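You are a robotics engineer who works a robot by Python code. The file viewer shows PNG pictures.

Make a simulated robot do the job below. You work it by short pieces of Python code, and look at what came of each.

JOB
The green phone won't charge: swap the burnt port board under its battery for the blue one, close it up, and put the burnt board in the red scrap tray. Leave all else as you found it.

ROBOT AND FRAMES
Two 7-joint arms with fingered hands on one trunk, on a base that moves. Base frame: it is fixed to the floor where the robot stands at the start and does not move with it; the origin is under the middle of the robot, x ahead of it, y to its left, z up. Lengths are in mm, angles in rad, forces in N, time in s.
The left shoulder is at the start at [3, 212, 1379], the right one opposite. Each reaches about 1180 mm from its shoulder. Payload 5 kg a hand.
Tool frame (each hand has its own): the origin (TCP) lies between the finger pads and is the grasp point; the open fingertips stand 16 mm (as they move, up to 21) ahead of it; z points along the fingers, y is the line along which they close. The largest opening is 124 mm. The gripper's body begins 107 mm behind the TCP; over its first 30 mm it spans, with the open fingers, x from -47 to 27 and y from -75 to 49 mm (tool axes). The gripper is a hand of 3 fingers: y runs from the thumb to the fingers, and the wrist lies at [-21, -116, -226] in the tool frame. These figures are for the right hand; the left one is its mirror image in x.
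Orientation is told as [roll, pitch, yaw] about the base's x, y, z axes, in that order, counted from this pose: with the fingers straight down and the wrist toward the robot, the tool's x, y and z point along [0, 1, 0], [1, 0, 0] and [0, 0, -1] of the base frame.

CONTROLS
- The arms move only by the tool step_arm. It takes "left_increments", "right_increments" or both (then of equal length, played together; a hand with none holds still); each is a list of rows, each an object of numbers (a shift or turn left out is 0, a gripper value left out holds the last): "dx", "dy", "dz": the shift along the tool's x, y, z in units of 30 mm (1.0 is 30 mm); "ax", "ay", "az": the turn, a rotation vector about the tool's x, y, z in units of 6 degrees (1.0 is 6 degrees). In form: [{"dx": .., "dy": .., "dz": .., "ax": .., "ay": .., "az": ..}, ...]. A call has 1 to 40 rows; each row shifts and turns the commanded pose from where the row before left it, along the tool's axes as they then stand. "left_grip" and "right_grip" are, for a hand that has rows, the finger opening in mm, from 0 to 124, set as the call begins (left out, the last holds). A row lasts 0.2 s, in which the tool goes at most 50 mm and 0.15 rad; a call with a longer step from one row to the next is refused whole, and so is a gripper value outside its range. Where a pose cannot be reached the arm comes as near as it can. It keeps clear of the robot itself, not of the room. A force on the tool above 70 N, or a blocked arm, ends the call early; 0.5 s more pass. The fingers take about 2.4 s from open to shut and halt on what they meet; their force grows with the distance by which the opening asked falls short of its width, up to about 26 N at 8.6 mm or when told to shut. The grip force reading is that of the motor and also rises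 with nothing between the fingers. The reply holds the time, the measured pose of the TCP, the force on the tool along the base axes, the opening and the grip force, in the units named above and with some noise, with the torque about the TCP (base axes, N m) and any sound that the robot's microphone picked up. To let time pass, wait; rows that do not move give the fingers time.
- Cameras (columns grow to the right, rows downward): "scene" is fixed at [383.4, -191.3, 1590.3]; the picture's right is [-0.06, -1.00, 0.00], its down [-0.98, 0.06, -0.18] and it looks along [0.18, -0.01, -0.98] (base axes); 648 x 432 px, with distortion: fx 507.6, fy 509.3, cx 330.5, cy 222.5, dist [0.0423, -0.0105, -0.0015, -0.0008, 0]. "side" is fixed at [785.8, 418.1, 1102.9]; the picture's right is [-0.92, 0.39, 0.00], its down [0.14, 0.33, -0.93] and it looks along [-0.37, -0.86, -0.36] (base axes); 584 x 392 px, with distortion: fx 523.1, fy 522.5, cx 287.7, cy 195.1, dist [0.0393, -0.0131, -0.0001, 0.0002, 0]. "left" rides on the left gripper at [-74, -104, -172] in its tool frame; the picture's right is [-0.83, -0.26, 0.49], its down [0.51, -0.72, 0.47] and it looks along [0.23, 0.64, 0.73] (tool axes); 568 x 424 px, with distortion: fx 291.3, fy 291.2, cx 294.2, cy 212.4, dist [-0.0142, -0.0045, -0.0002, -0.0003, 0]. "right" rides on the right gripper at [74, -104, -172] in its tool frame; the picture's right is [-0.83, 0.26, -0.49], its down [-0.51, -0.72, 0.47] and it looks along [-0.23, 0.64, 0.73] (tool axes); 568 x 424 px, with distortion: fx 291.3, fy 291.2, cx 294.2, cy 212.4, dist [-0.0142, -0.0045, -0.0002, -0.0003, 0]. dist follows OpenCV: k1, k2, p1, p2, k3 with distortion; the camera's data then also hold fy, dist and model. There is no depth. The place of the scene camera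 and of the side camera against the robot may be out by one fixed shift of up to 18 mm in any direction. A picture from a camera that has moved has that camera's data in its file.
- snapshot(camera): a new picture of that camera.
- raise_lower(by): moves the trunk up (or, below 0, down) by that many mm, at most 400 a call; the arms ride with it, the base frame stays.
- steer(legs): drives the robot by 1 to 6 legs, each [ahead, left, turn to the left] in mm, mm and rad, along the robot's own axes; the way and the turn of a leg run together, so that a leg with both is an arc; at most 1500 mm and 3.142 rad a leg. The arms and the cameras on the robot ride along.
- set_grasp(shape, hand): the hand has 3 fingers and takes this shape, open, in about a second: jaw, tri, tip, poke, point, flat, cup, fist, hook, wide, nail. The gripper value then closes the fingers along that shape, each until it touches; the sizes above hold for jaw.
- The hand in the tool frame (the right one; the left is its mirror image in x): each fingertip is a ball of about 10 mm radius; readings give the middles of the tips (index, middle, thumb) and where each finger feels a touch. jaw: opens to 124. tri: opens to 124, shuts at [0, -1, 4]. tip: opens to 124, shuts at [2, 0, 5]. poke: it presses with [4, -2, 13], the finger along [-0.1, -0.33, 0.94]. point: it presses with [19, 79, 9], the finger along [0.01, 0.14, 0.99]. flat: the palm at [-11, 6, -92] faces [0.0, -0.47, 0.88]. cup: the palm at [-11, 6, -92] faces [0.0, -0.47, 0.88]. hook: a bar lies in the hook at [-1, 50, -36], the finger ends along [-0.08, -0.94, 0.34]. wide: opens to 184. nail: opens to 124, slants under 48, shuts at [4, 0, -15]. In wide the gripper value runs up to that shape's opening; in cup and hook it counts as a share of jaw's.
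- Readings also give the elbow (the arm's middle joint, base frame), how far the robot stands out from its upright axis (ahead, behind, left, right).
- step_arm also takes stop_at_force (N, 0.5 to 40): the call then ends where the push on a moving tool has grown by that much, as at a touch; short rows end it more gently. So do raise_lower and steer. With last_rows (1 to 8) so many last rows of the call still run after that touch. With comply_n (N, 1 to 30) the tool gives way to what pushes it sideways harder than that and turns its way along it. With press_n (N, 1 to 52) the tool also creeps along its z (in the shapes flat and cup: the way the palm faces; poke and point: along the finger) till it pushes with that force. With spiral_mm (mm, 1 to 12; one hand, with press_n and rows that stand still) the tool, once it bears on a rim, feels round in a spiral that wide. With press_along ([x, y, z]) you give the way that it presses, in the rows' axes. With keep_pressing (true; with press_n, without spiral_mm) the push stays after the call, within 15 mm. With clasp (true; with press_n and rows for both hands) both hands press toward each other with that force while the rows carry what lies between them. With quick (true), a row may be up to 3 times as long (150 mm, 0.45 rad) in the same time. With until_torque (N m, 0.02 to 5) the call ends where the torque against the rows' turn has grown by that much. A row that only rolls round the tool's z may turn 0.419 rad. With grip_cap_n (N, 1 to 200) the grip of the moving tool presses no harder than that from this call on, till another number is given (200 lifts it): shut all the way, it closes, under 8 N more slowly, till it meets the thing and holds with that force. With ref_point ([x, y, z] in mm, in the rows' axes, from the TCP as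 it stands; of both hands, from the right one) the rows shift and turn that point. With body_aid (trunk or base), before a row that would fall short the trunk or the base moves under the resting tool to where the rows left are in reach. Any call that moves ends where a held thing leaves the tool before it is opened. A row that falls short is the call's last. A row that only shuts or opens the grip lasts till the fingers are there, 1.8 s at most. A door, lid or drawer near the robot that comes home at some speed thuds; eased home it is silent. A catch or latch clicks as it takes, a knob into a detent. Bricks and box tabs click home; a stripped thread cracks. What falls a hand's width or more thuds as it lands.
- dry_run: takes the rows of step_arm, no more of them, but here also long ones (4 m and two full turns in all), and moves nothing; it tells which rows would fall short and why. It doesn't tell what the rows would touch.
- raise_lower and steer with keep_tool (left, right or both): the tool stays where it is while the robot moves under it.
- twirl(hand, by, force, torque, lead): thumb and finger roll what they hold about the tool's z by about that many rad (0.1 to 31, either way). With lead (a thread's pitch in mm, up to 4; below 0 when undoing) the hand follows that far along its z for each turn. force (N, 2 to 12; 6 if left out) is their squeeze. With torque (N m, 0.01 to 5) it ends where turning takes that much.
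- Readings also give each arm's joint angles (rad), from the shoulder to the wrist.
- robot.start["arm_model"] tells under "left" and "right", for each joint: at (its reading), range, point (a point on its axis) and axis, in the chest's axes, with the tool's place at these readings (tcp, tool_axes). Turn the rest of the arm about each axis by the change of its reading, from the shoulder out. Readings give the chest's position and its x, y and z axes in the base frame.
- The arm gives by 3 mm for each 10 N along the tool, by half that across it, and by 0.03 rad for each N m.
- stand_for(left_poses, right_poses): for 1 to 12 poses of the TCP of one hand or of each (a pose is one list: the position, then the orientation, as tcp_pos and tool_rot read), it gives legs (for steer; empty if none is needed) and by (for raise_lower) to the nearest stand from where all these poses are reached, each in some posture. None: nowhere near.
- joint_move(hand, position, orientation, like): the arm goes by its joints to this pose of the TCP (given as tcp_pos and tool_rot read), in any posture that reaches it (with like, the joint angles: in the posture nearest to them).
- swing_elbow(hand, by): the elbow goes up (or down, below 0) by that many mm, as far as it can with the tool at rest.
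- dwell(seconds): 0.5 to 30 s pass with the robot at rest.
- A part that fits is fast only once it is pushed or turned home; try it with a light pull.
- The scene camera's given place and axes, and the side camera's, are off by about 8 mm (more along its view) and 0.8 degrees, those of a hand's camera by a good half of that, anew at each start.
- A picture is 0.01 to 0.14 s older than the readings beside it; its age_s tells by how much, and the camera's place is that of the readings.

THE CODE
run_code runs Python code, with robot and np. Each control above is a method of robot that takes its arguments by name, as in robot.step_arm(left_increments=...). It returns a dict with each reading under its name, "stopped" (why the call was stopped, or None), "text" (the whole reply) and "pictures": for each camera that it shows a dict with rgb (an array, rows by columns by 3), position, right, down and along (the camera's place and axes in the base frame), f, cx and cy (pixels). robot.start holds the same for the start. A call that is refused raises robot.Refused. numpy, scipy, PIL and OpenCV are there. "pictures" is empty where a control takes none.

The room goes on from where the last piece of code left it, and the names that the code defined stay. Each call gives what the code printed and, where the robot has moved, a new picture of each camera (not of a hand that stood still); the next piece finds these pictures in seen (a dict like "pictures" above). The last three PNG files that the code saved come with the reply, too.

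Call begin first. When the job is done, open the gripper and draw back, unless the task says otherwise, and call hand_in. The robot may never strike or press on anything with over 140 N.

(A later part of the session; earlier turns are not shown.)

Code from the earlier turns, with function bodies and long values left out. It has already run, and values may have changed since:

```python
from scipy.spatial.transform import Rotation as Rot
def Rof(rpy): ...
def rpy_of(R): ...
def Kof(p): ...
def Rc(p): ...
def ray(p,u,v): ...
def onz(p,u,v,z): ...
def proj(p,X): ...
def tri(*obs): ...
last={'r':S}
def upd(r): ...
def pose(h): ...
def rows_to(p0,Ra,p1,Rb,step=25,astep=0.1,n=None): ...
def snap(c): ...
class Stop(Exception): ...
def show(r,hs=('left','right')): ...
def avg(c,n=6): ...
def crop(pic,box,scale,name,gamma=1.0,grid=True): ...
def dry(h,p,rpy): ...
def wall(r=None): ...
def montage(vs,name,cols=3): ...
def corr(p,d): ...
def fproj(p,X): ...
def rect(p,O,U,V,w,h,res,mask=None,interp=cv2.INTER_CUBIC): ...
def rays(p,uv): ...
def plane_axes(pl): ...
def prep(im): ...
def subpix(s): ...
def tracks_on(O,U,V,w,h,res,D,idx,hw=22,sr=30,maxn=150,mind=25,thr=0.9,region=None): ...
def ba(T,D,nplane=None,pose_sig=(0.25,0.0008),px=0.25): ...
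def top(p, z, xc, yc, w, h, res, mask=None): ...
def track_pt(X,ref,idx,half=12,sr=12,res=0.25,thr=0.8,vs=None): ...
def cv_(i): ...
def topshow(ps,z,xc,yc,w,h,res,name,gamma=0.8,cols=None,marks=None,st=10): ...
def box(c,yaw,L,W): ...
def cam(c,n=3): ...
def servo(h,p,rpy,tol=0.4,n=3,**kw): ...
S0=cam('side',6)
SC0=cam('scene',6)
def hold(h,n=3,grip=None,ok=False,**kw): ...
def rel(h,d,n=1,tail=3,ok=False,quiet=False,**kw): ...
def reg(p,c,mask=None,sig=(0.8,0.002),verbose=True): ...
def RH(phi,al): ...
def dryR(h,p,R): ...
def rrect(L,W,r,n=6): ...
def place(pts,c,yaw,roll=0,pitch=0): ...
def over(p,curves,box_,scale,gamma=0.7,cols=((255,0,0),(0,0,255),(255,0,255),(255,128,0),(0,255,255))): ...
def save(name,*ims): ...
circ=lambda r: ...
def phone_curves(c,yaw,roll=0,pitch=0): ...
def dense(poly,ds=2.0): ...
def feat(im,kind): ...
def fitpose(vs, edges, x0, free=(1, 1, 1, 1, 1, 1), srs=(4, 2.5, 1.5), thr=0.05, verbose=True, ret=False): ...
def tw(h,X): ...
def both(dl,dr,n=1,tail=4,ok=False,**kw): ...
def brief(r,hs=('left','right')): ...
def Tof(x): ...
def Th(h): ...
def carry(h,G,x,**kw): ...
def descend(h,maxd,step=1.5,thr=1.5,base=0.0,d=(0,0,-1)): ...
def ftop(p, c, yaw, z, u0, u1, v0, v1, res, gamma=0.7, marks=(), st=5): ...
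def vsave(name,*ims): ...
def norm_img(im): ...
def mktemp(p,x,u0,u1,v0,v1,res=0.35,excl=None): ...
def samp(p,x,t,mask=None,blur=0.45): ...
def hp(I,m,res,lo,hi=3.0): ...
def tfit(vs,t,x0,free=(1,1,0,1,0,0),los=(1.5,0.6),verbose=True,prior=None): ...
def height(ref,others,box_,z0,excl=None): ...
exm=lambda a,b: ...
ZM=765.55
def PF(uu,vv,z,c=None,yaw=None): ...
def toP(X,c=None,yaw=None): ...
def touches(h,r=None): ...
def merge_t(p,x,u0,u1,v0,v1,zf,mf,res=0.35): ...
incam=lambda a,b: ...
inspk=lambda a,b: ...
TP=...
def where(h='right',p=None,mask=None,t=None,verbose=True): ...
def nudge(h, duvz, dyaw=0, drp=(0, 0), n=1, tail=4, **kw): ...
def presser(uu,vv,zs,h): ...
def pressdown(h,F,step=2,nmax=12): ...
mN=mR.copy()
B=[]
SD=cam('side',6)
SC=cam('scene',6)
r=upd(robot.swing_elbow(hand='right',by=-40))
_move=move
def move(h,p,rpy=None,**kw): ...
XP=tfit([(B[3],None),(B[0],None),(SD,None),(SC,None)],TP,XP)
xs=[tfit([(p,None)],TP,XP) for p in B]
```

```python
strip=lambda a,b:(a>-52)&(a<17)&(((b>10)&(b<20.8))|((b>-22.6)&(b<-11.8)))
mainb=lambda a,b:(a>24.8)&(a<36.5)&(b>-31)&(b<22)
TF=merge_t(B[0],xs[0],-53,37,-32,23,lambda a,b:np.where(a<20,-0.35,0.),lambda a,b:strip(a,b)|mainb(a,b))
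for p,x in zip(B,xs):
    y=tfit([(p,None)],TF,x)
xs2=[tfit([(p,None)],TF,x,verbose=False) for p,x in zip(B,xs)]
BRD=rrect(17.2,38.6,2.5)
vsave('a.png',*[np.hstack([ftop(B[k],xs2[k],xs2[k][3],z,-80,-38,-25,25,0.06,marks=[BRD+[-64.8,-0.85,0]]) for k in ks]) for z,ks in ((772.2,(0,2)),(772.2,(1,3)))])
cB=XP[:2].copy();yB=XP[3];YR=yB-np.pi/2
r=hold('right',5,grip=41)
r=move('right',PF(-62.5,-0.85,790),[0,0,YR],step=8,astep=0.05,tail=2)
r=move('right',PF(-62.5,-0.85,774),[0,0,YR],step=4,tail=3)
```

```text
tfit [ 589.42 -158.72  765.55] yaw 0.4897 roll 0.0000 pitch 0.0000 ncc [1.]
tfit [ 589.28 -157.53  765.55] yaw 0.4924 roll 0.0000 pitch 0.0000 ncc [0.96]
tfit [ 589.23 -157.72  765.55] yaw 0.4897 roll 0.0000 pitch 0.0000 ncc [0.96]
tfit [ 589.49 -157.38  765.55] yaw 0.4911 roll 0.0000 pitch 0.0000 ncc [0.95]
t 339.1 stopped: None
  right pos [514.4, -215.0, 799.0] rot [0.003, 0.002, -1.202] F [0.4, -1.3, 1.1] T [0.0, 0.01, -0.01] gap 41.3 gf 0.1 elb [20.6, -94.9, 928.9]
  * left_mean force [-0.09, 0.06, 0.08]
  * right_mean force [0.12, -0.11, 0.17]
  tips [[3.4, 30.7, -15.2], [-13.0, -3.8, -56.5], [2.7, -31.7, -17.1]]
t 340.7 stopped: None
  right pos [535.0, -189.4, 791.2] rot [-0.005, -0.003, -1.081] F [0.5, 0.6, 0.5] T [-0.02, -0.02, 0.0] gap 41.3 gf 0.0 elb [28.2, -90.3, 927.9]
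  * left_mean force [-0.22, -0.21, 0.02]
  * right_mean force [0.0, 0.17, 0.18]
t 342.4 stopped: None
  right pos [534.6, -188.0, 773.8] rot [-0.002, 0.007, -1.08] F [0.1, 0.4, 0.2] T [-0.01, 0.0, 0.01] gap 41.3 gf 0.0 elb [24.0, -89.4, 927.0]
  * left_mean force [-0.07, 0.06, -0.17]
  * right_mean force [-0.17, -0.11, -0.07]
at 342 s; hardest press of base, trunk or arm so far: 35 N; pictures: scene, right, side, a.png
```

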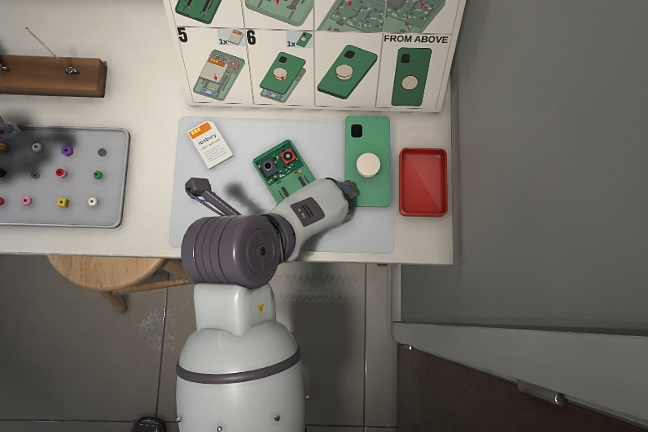

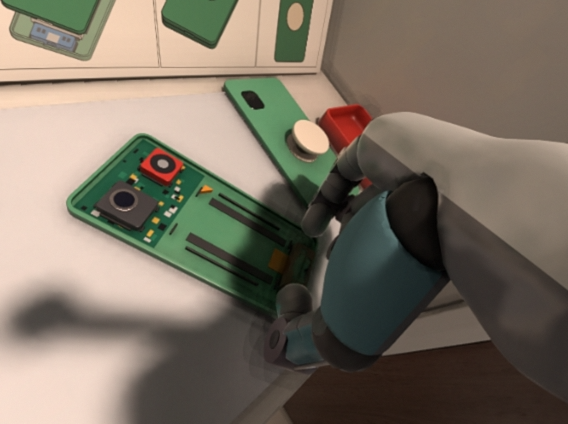

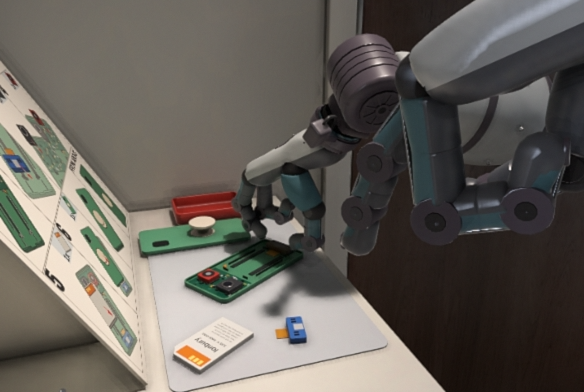

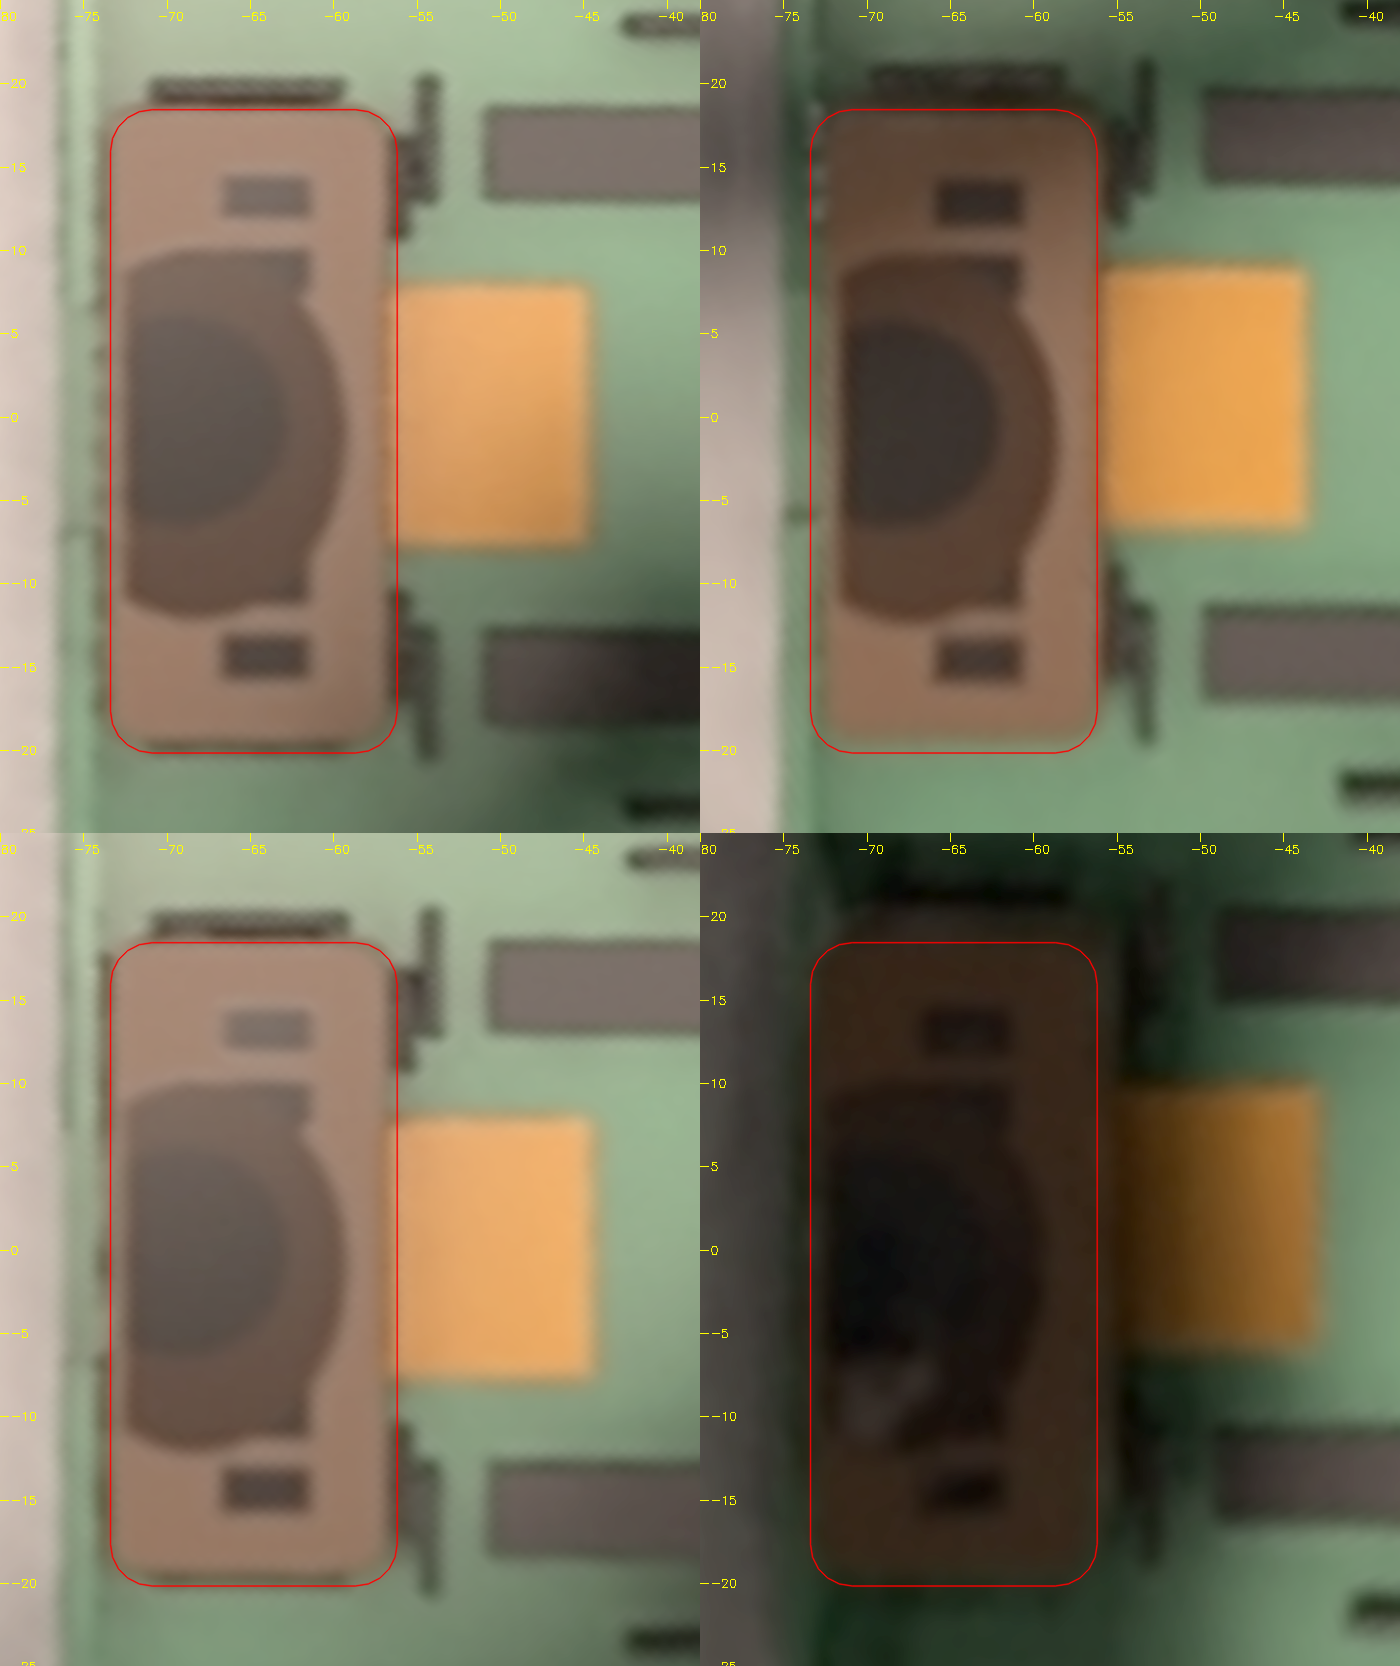

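```python
def where(h='right',p=None,mask=None,t=None,verbose=True,fz=0):
    p=p or cam(h,3);x=tfit([(p,mN if mask is None else mask)],t or TF,XP,free=(1,1,fz,1,0,0),verbose=verbose)
    p0,Ra=pose(h);q=toP(p0,x,x[3])[0];q[2]-=x[2]-ZM;yaw=rpy_of(Ra)[2]-x[3]
    if verbose: print('  TCP in phone frame',q,'rel yaw+90deg %.4f'%(yaw+np.pi/2),'rp',rpy_of(Ra)[:2]*1000)
    return q,yaw,x,p
q,yw,x,p=where()
r=nudge('right',[-63.2-q[0],-1.0-q[1],-7],n=3)
q,yw,x,p=where()
for k in range(6):
    r=nudge('right',[0,0,-1.2]);print('   ',touches('right'))
    if r['right_mean force'][2]>0.9: break
q,yw,x,p=where()
crop(p,(200,170,370,340),6,'a.png',0.45)
crop(avg('side',3),(230,205,340,285),9,'b.png',0.6)
```

```text
tfit [ 589.18 -159.2   765.55] yaw 0.4918 roll 0.0000 pitch 0.0000 ncc [0.95]
  TCP in phone frame [-61.71   0.39 773.8 ] rel yaw+90deg -0.0010 rp [-2.  7.]
  r [532.8, -189.9, 765.3] [-0.002, 0.007, -1.08] Fm [-0.34, 0.11, 0.05] T [-0.01, -0.02, 0.02] gap 41.3 gf 0.0 None
tfit [ 589.15 -158.66  765.55] yaw 0.4949 roll 0.0000 pitch 0.0000 ncc [0.94]
  TCP in phone frame [-64.43  -0.73 765.3 ] rel yaw+90deg -0.0041 rp [-2.  7.]
  r [533.3, -189.7, 765.1] [-0.002, 0.007, -1.08] Fm [-0.34, 0.25, -0.11] T [0.01, 0.02, 0.03] gap 41.3 gf 0.0 None
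    []
  r [532.3, -189.8, 763.7] [-0.002, 0.007, -1.08] Fm [0.1, 0.41, 0.21] T [-0.02, -0.01, -0.02] gap 41.7 gf 0.0 None
    []
  r [532.2, -189.8, 763.3] [0.001, 0.002, -1.08] Fm [-0.04, -0.27, 1.8] T [-0.05, -0.05, 0.03] gap 41.9 gf 0.0 [[7.6, 35.1, -6.2], None, None]
    [[-57.5, -35.8, 769.4], None, None]
tfit [ 589.11 -157.4   765.55] yaw 0.4947 roll 0.0000 pitch 0.0000 ncc [0.94]
  TCP in phone frame [-65.47  -1.5  763.3 ] rel yaw+90deg -0.0039 rp [1. 2.]
at 347 s; hardest press of base, trunk or arm so far: 35 N; pictures: scene, right, side, a.png, b.png
```

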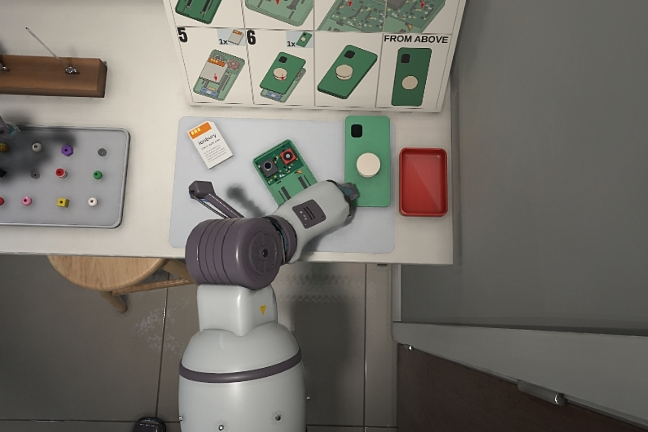

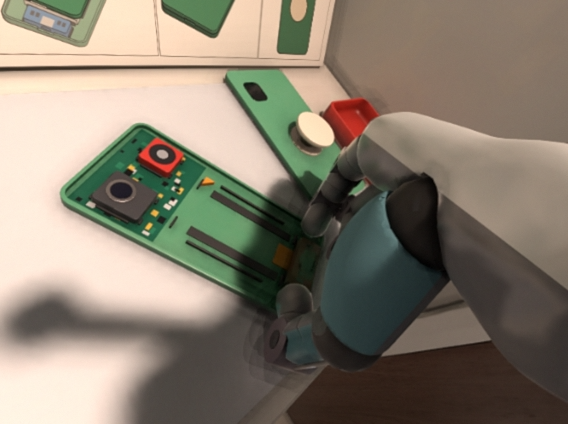

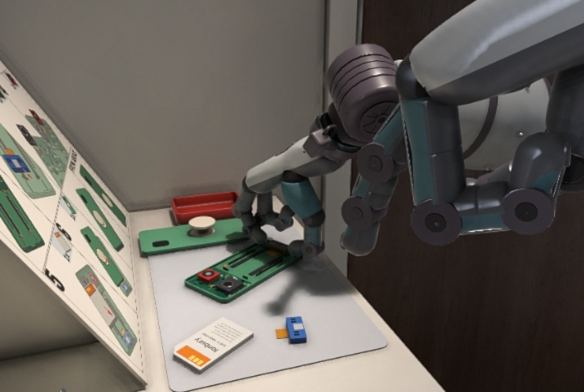

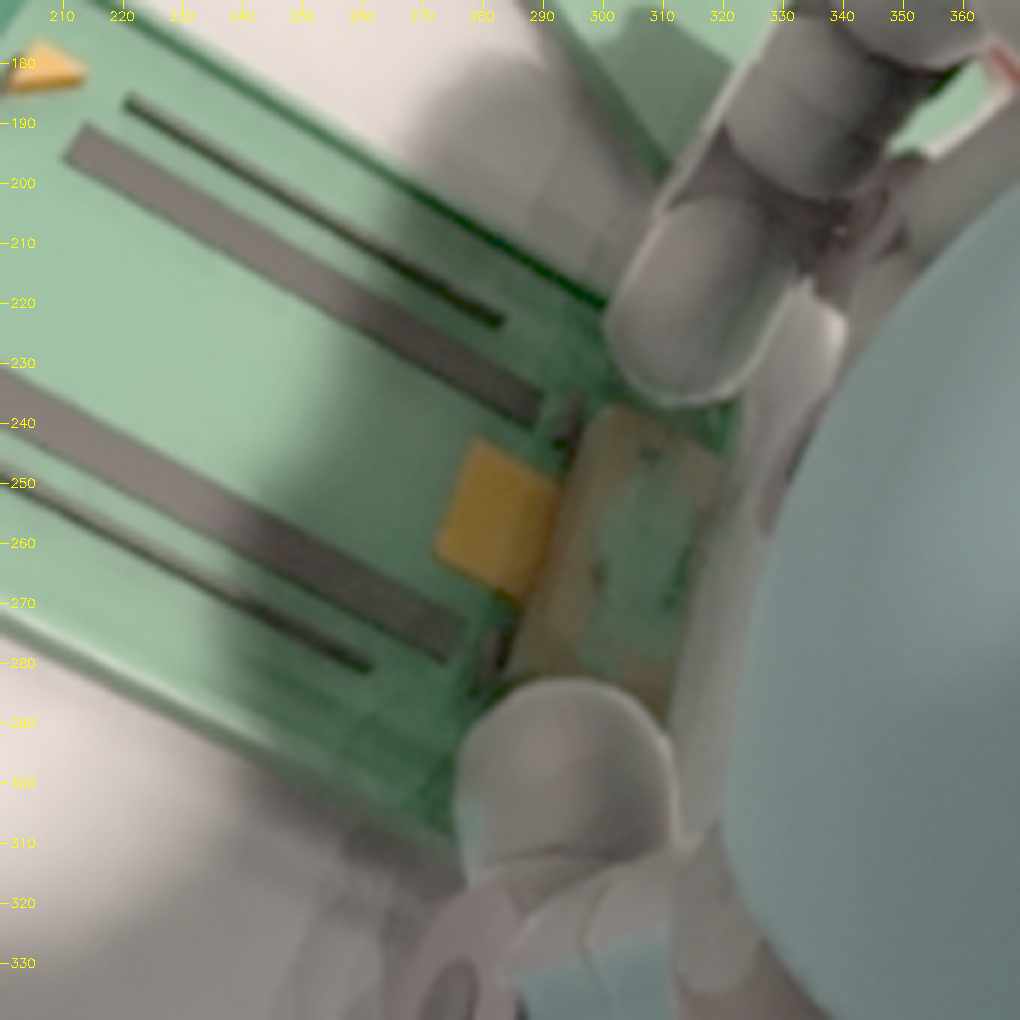

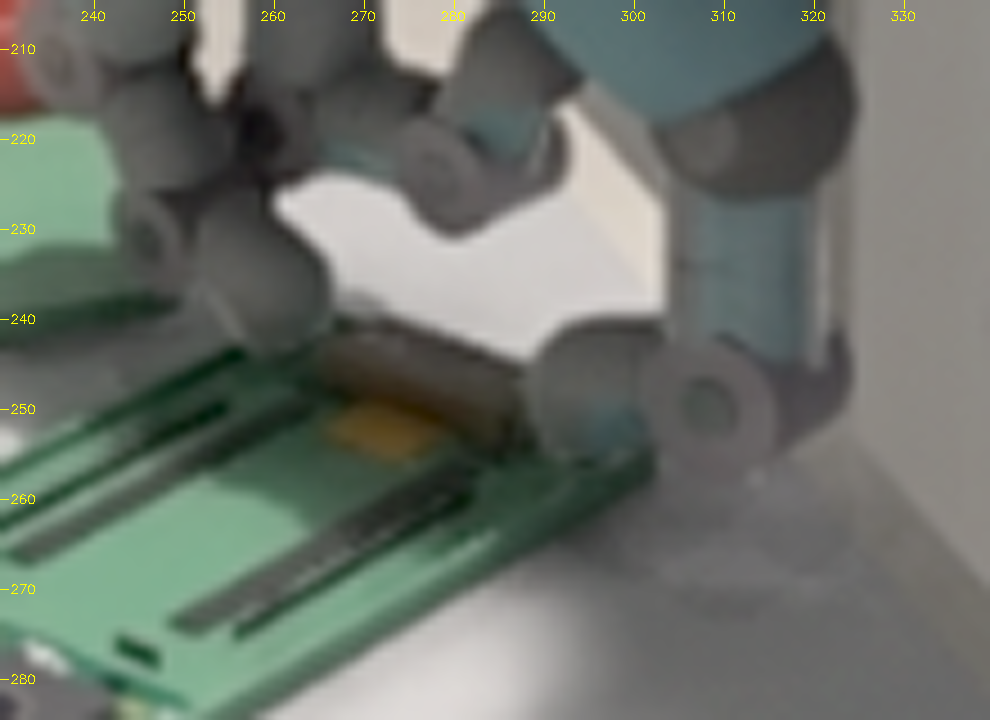

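```python
r=nudge('right',[0,0,1.5])
r=nudge('right',[1.7,0.6,0])
r=nudge('right',[0,0,-1.3],right_grip=37);print(touches('right'))
q,yw,x,p=where()
r=hold('right',10,grip=0,grip_cap_n=20,ok=True);print(touches('right'))
ims=[]
for k in range(4):
    r=nudge('right',[0,0,1.3]);print('    ',touches('right'))
    ims.append(avg('side',2)['rgb'][220:300,190:330])
    if 'heard' in r: break
while len(ims)%2: ims.append(ims[0]*0)
crop(np.vstack([np.hstack(ims[i:i+2]) for i in range(0,len(ims),2)]),(0,0,280,40*len(ims)),6,'a.png',0.6,grid=False)
```

```text
r [533.3, -189.9, 764.7] [-0.003, 0.008, -1.081] Fm [0.31, 0.21, 0.25] T [0.02, -0.03, -0.02] gap 41.8 gf 0.1 None
  r [534.9, -189.9, 764.9] [-0.003, 0.008, -1.081] Fm [0.28, -0.05, -0.42] T [0.01, 0.02, -0.01] gap 41.8 gf 0.0 None
  r [533.7, -189.7, 763.9] [-0.003, 0.008, -1.081] Fm [-0.25, -0.22, -0.28] T [0.01, 0.0, 0.03] gap 36.7 gf 0.2 None
[]
tfit [ 589.91 -157.87  765.55] yaw 0.4874 roll 0.0000 pitch 0.0000 ncc [0.94]
  TCP in phone frame [-64.58  -1.8  763.9 ] rel yaw+90deg 0.0024 rp [-3.  8.]
t 353.1 stopped: None
  right pos [533.3, -188.3, 762.4] rot [-0.002, 0.008, -1.085] F [1.5, 0.1, 1.3] T [0.03, 0.03, -0.09] gap 30.2 gf 19.8 elb [19.7, -88.0, 925.6]
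  * left_mean force [0.04, 0.06, -0.13]
  * right_mean force [0.76, -0.35, 1.61]
  * right_touch [[6.7, 19.9, -4.4], None, [-1.2, -20.2, -5.6]]
  * heard pop
  tips [[4.3, 25.4, -14.4], [-12.9, -3.1, -70.0], [3.6, -27.4, -16.1]]
[[-56.9, -19.8, 766.6], None, [-64.6, 20.3, 768.2]]
  r [533.4, -188.3, 762.5] [-0.002, 0.009, -1.082] Fm [0.28, -0.43, 0.21] T [0.0, 0.04, -0.01] gap 30.1 gf 20.2 [[6.4, 18.8, -5.9], None, [-2.6, -19.7, -6.6]]
     [[-57.0, -18.8, 768.2], None, [-66.0, 19.7, 769.3]]
  r [533.6, -189.4, 764.1] [-0.002, 0.008, -1.082] Fm [-0.33, 0.02, -0.77] T [0.0, 0.01, -0.06] gap 30.0 gf 19.9 [[4.7, 19.3, -5.9], None, [-2.6, -20.0, -6.0]]
     [[-59.0, -20.3, 769.8], None, [-66.3, 19.0, 770.3]]
  r [534.5, -189.7, 765.7] [-0.002, 0.007, -1.08] Fm [0.24, -0.31, -0.48] T [-0.04, 0.02, 0.02] gap 29.7 gf 20.5 [[5.2, 19.0, -5.9], None, [-0.7, -20.4, -5.9]]
     [[-57.8, -20.7, 771.5], None, [-63.8, 18.7, 771.7]]
  r [535.6, -189.6, 768.6] [-0.002, 0.007, -1.08] Fm [0.17, 0.05, -0.91] T [0.02, 0.01, 0.01] gap 29.7 gf 20.0 [[5.8, 19.4, -5.2], None, [-1.3, -20.3, -5.7]]
     [[-56.2, -21.5, 773.7], None, [-63.4, 18.1, 774.4]]
at 358 s; hardest press of base, trunk or arm so far: 35 N; pictures: scene, right, side, a.png
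```

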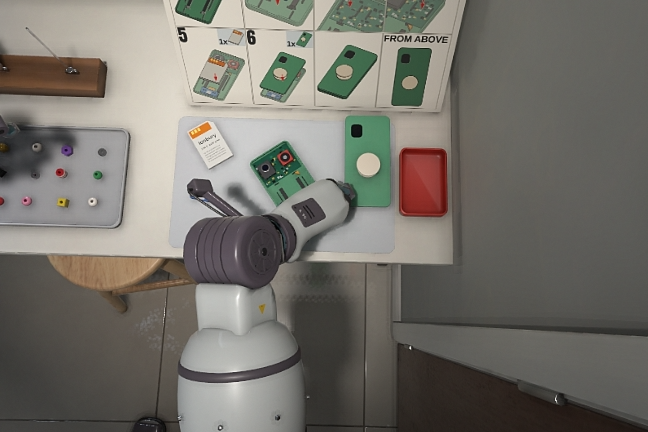

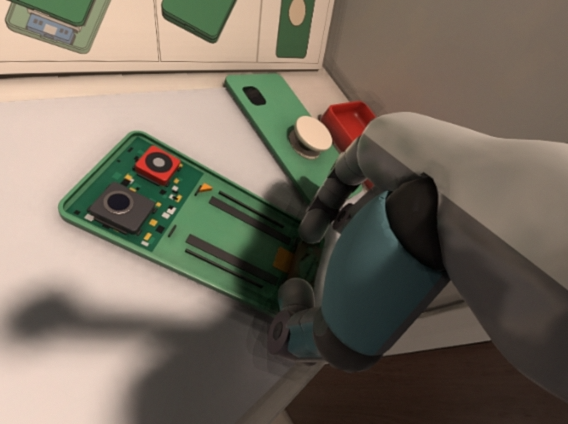

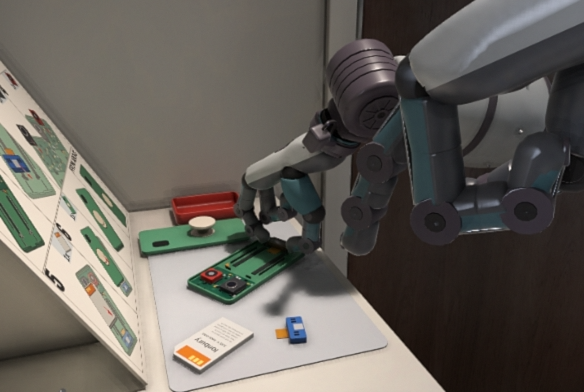

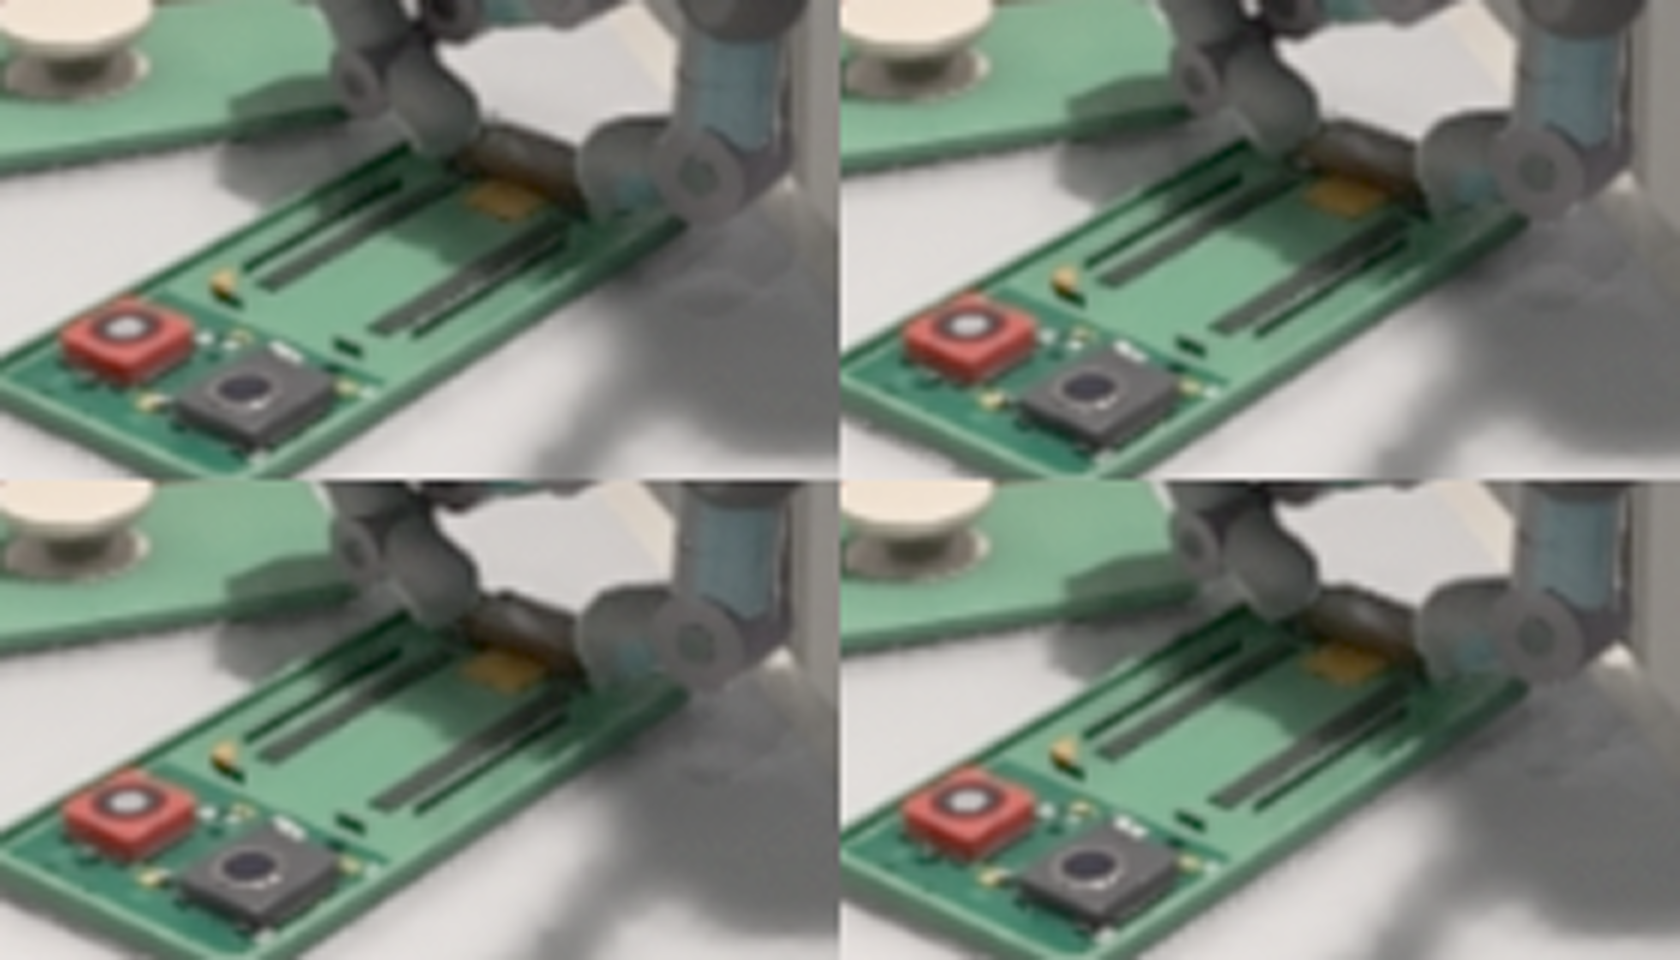

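```python
r=nudge('right',[0,0,-3.8],n=3)
r=hold('right',5,grip=39,ok=True)
r=nudge('right',[0,0,12],n=4)
p=cam('right',4);SD=cam('side',5)
XP=tfit([(p,mN),(SD,None)],TP,[587,-156,ZM,0.54,0,0],los=(3,1.5,0.6));XP=tfit([(p,mN)],TF,XP)
cB=XP[:2].copy();yB=XP[3];YR=yB-np.pi/2
r=move('right',PF(-100,-30,800),[0,0,YR],step=8,tail=3)
p=cam('right',4);x=tfit([(p,mN)],TF,XP);SD=cam('side',5)
BRD=rrect(16.6,37.7,2.5);SEAT=np.array([-65.1,-0.65,0])
save('a.png',ftop(p,x,x[3],772.2,-82,-30,-30,30,0.07,marks=[BRD+SEAT],gamma=0.55))
save('b.png',over(SD,[place(BRD+SEAT,[*XP[:2],772.2],XP[3])],(240,225,315,275),14,0.6))
```

```text
r [533.4, -187.6, 764.5] [-0.002, 0.008, -1.08] Fm [0.09, 0.73, 0.06] T [0.04, 0.02, -0.04] gap 29.7 gf 20.2 [[6.0, 19.4, -6.0], None, [-0.2, -20.4, -5.1]]
t 361.0 stopped: None
  right pos [533.3, -187.8, 764.6] rot [-0.002, 0.007, -1.08] F [0.2, 0.3, 0.3] T [0.06, -0.02, 0.03] gap 38.6 gf 0.0 elb [24.3, -88.9, 926.6]
  * left_mean force [0.21, -0.05, 0.08]
  * right_mean force [0.08, -0.02, 0.09]
  tips [[4.6, 29.4, -13.8], [-13.1, -4.1, -56.7], [3.4, -30.4, -16.0]]
  r [535.8, -189.1, 776.3] [-0.002, 0.007, -1.08] Fm [0.15, 0.28, -0.13] T [0.01, 0.01, 0.01] gap 39.3 gf 0.1 None
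tfit [ 587.57 -156.06  765.55] yaw 0.5165 roll 0.0000 pitch 0.0000 ncc [0.97 0.77]
tfit [ 587.91 -156.25  765.55] yaw 0.5221 roll 0.0000 pitch 0.0000 ncc [0.94]
t 365.4 stopped: None
  right pos [515.9, -233.5, 798.0] rot [-0.004, -0.003, -1.041] F [-0.5, 0.0, 0.8] T [0.0, -0.01, 0.02] gap 39.3 gf 0.0 elb [6.2, -122.1, 932.5]
  * left_mean force [0.26, 0.25, 0.05]
  * right_mean force [0.53, -0.13, -0.3]
tfit [ 588.1  -155.19  765.55] yaw 0.5171 roll 0.0000 pitch 0.0000 ncc [0.97]
at 365 s; hardest press of base, trunk or arm so far: 35 N; pictures: scene, right, side, a.png, b.png
```

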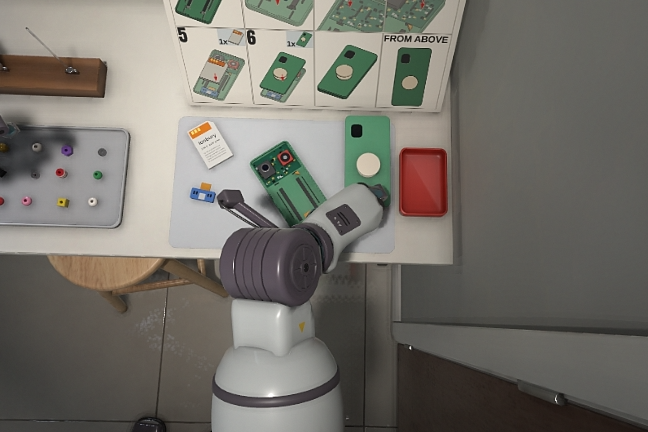

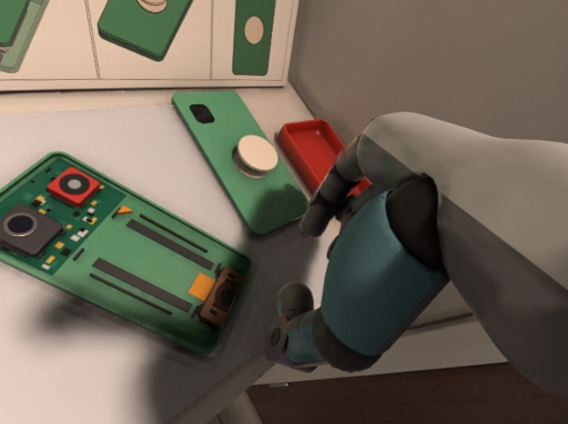

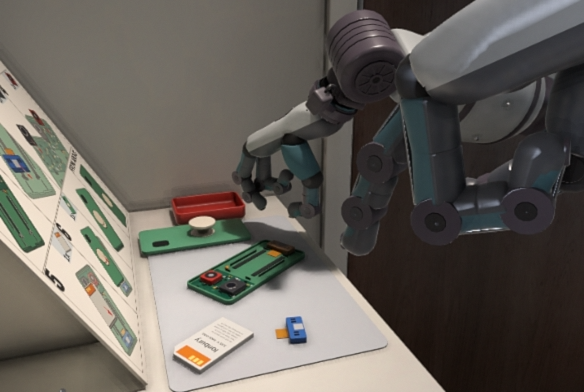

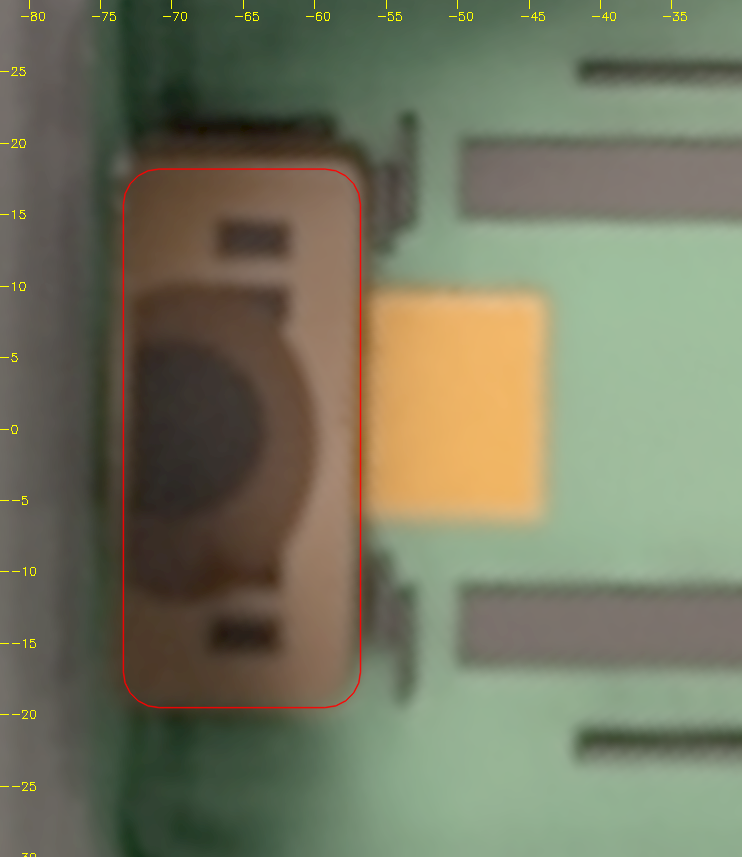

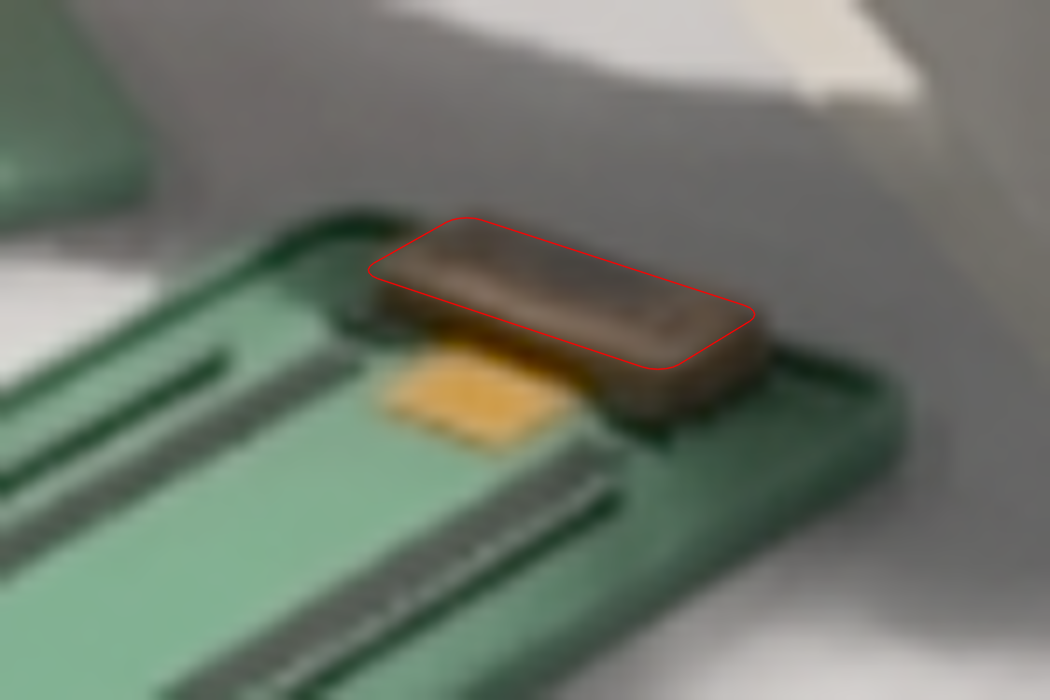

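```python
def godown(h,ztarget,step=2.5):
    # lowers in steps and averages the noisy height readings against the commanded steps
    c=0;offs=[pose(h)[0][2]]
    while True:
        z=np.mean(offs[-5:])+c;d=ztarget-z
        if abs(d)<0.3: break
        s=d if abs(d)<step*1.4 else np.sign(d)*step
        r=nudge(h,[0,0,s]);c+=s;offs.append(r[h+'_tcp_pos'][2]-c)
        if r[h+'_mean force'][2]>1.2: print('   touch');break
        if s==d: break
    print('   z est %.2f'%(np.mean(offs[-5:])+c));return last['r']
XP=(XP+x)/2;cB=XP[:2].copy();yB=XP[3];YR=yB-np.pi/2
r=move('right',PF(-64,-1,790),[0,0,YR],step=8,tail=1,grip=40,quiet=True)
r=move('right',PF(-64,-1,776),[0,0,YR],step=4,tail=3)
q,yw,x,p=where()
r=nudge('right',[-65-q[0],-1.1-q[1],-2.5])
q,yw,x,p=where()
r=godown('right',765.0,2.2)
q,yw,x,p=where()
r=hold('right',10,grip=0,grip_cap_n=12,ok=True);print(touches('right'))
ims=[]
for k in range(4):
    r=nudge('right',[0,0,1.5]);print('    ',touches('right'))
    ims.append(avg('side',2)['rgb'][220:300,190:330])
crop(np.vstack([np.hstack(ims[i:i+2]) for i in range(0,len(ims),2)]),(0,0,280,40*len(ims)),6,'a.png',0.6,grid=False)
```

```text
t 369.1 stopped: None
  right pos [533.0, -189.5, 775.3] rot [0.006, 0.001, -1.049] F [-0.4, 0.2, -0.6] T [-0.01, 0.03, 0.02] gap 39.8 gf 0.1 elb [19.2, -93.5, 927.6]
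  * left_mean force [0.15, 0.25, 0.22]
  * right_mean force [-0.1, -0.25, 0.16]
tfit [ 587.58 -155.25  765.55] yaw 0.5221 roll 0.0000 pitch 0.0000 ncc [0.95]
  TCP in phone frame [-64.39  -2.47 775.3 ] rel yaw+90deg -0.0003 rp [6. 1.]
  r [532.0, -186.8, 772.8] [0.006, 0.001, -1.049] Fm [0.04, 0.35, 0.29] T [0.02, 0.01, -0.03] gap 39.8 gf 0.0 None
tfit [ 589.16 -155.98  765.55] yaw 0.5219 roll 0.0000 pitch 0.0000 ncc [0.95]
  TCP in phone frame [-64.92   1.78 772.8 ] rel yaw+90deg -0.0001 rp [6. 1.]
  r [532.6, -189.0, 770.3] [0.006, 0.001, -1.049] Fm [-0.11, 0.06, -0.18] T [-0.03, 0.01, 0.0] gap 39.8 gf 0.0 None
  r [533.0, -187.4, 767.9] [0.006, 0.001, -1.049] Fm [-0.02, 0.04, -0.07] T [0.0, -0.02, 0.02] gap 39.8 gf 0.0 None
  r [531.8, -187.8, 765.4] [0.006, 0.001, -1.049] Fm [0.38, 0.0, -0.08] T [0.01, 0.02, -0.01] gap 39.8 gf 0.0 None
  r [532.6, -187.6, 763.8] [0.007, 0.001, -1.051] Fm [0.07, 0.38, 0.07] T [-0.04, -0.02, 0.0] gap 39.8 gf 0.0 None
   z est 764.76
tfit [ 588.42 -156.03  765.55] yaw 0.5224 roll 0.0000 pitch 0.0000 ncc [0.94]
  TCP in phone frame [-64.13   0.49 763.8 ] rel yaw+90deg -0.0026 rp [7. 1.]
t 377.6 stopped: None
  right pos [532.4, -187.9, 764.8] rot [0.007, 0.001, -1.051] F [0.1, -1.2, 2.4] T [0.01, -0.02, -0.06] gap 29.8 gf 11.9 elb [17.4, -92.8, 924.7]
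  * left_mean force [-0.03, 0.03, 0.12]
  * right_mean force [-0.29, -0.26, 1.54]
  * right_touch [[0.0, 17.5, -5.5], None, [-1.6, -19.8, -6.2]]
  tips [[5.0, 25.2, -13.7], [-12.6, -3.0, -70.6], [3.4, -26.9, -16.3]]
[[-64.3, -17.8, 770.3], None, [-65.9, 19.5, 771.0]]
  r [532.8, -187.9, 766.1] [0.007, 0.001, -1.051] Fm [-0.21, -0.12, -0.29] T [-0.01, 0.04, 0.0] gap 30.2 gf 12.1 [[1.1, 18.1, -6.1], None, [-2.4, -19.3, -5.8]]
     [[-62.8, -18.6, 772.2], None, [-66.3, 18.8, 771.9]]
  r [532.0, -188.2, 767.6] [0.008, -0.001, -1.049] Fm [-0.12, 0.06, 0.03] T [0.05, -0.01, -0.03] gap 30.2 gf 11.9 [[-0.2, 17.4, -5.7], None, [-2.3, -19.7, -6.4]]
     [[-64.9, -17.8, 773.3], None, [-67.1, 19.3, 774.0]]
  r [531.9, -188.2, 767.8] [0.008, -0.001, -1.049] Fm [-0.02, 0.08, 0.1] T [0.01, 0.03, -0.01] gap 30.2 gf 12.4 [[0.2, 18.7, -6.0], None, [-1.8, -20.9, -5.8]]
     [[-64.6, -19.0, 773.8], None, [-66.7, 20.6, 773.6]]
  r [531.9, -186.8, 770.5] [0.007, 0.0, -1.051] Fm [0.13, 0.13, 0.17] T [0.01, 0.05, -0.01] gap 30.2 gf 12.0 [[-0.2, 18.4, -6.1], None, [-2.0, -20.0, -6.7]]
     [[-64.4, -17.5, 776.6], None, [-66.2, 20.9, 777.2]]
at 382 s; hardest press of base, trunk or arm so far: 35 N; pictures: scene, right, side, a.png
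```

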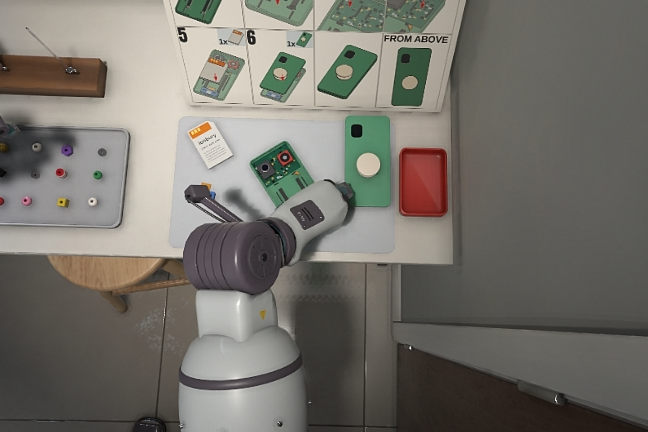

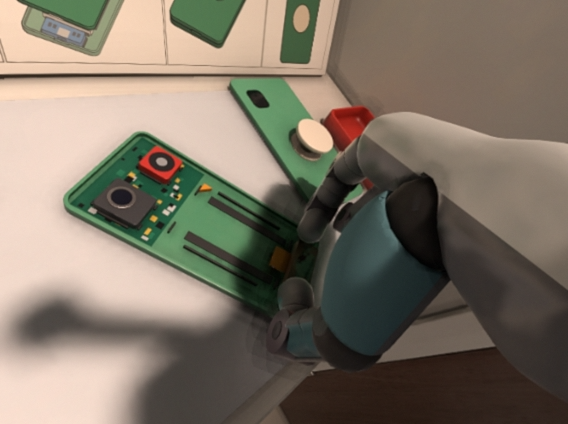

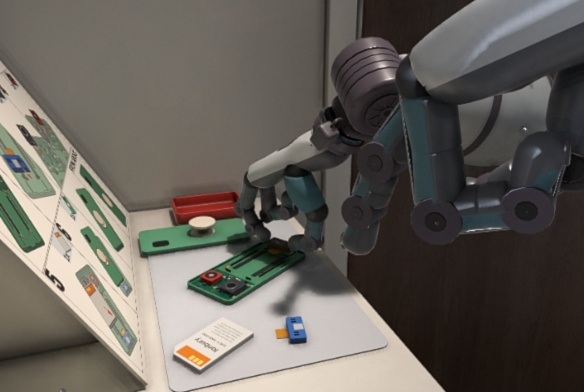

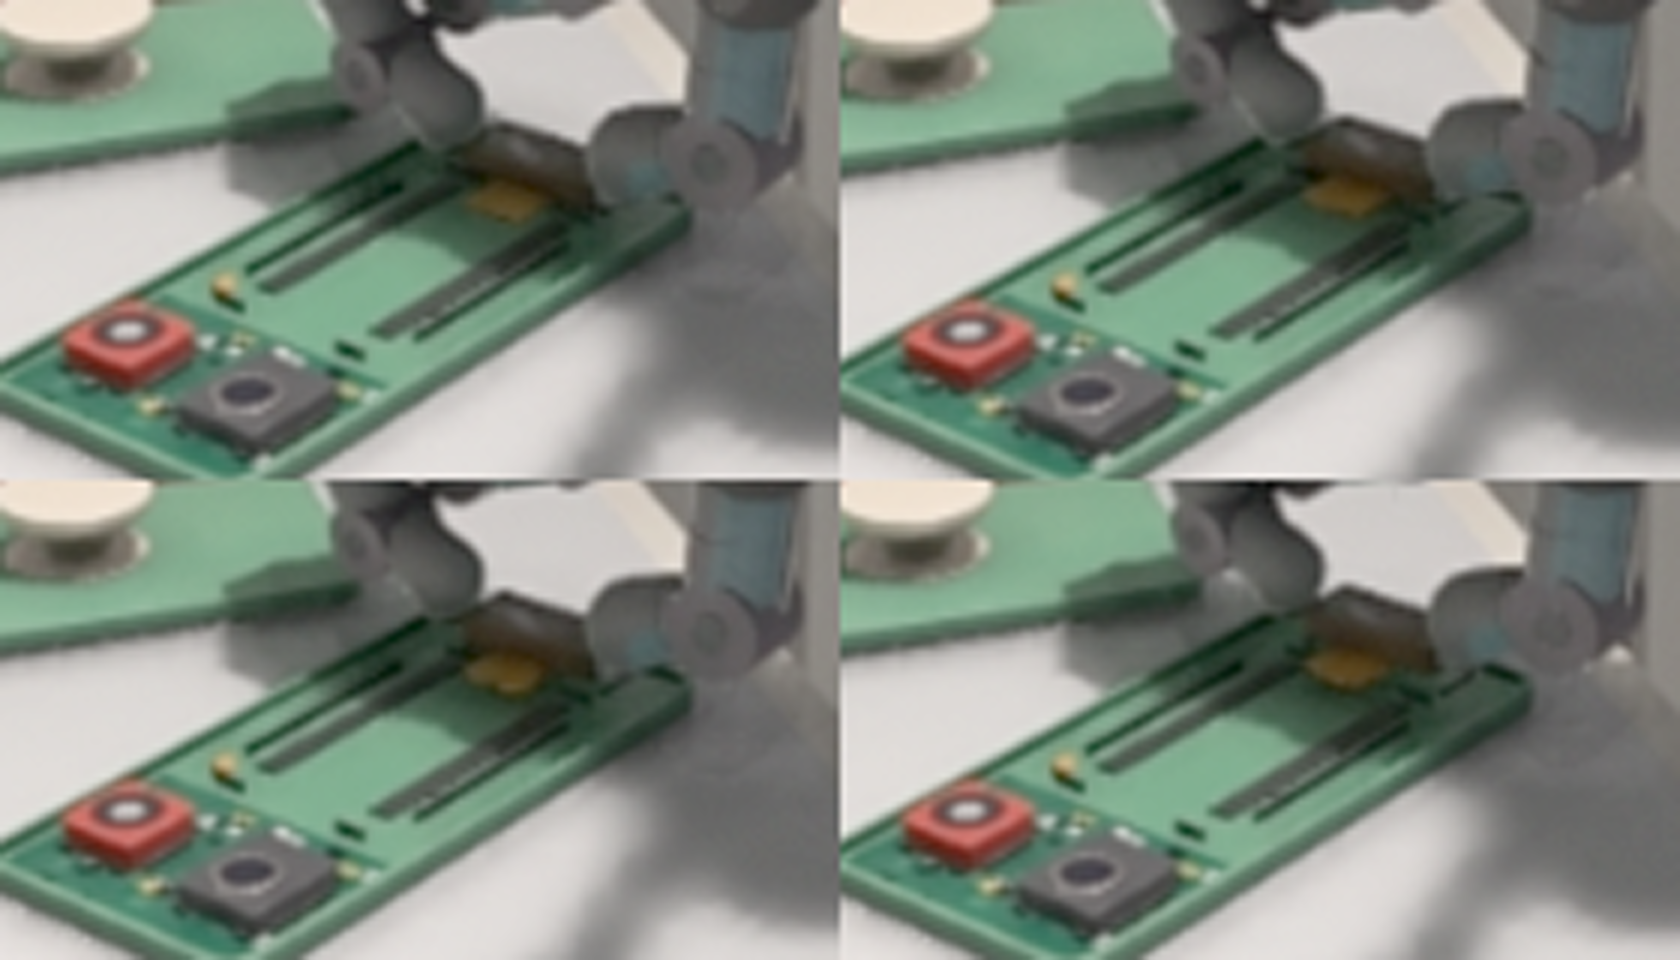

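```python
r=nudge('right',[0,0,45],n=9,tail=2)
TR=rrect(115,77,10)
def redf(im):
    f=im.astype(np.float32)+4;return (f[...,0]-(f[...,1]+f[...,2])/2)/f.sum(2)*3
_feat=feat
def feat(im,kind): return redf(im) if kind=='red' else _feat(im,kind)
xt=fitpose([(cv_(11),None),(cv_(12),None),(cv_(17),None),(SC0,None),(S0,None),(B[2],mN)],[(TR,'far','red')],[583,-367,780,-0.09,0,0],free=(1,1,1,1,0,0))
cu=[place(TR,xt[:3],xt[3]),place(TR,[*xt[:2],762],xt[3])]
WL=[np.array([[640,-422-0.09*57,761],[520,-422+0.09*63,761]]),np.array([[640,-412-0.09*57,761],[520,-412+0.09*63,761]])]
save('a.png',over(S0,cu,(160,180,260,235),7),over(cv_(14),cu+WL,(280,90,500,210),4))
save('b.png',over(B[2],cu+WL,(220,60,380,230),5),over(SC0,cu+WL,(385,135,475,230),8))
```

```text
r [533.0, -187.7, 816.0] [0.006, 0.003, -1.049] Fm [0.39, -0.01, -0.04] T [0.04, 0.02, 0.02] gap 30.1 gf 11.9 [[1.2, 18.6, -5.8], None, [-2.2, -20.5, -6.6]]
fit [ 580.71 -364.9   780.66] yaw -0.1008 roll 0.0000 pitch 0.0000 n [45 60 87 85 57 34] med 0.15
at 384 s; hardest press of base, trunk or arm so far: 35 N; pictures: scene, right, side, a.png, b.png
```

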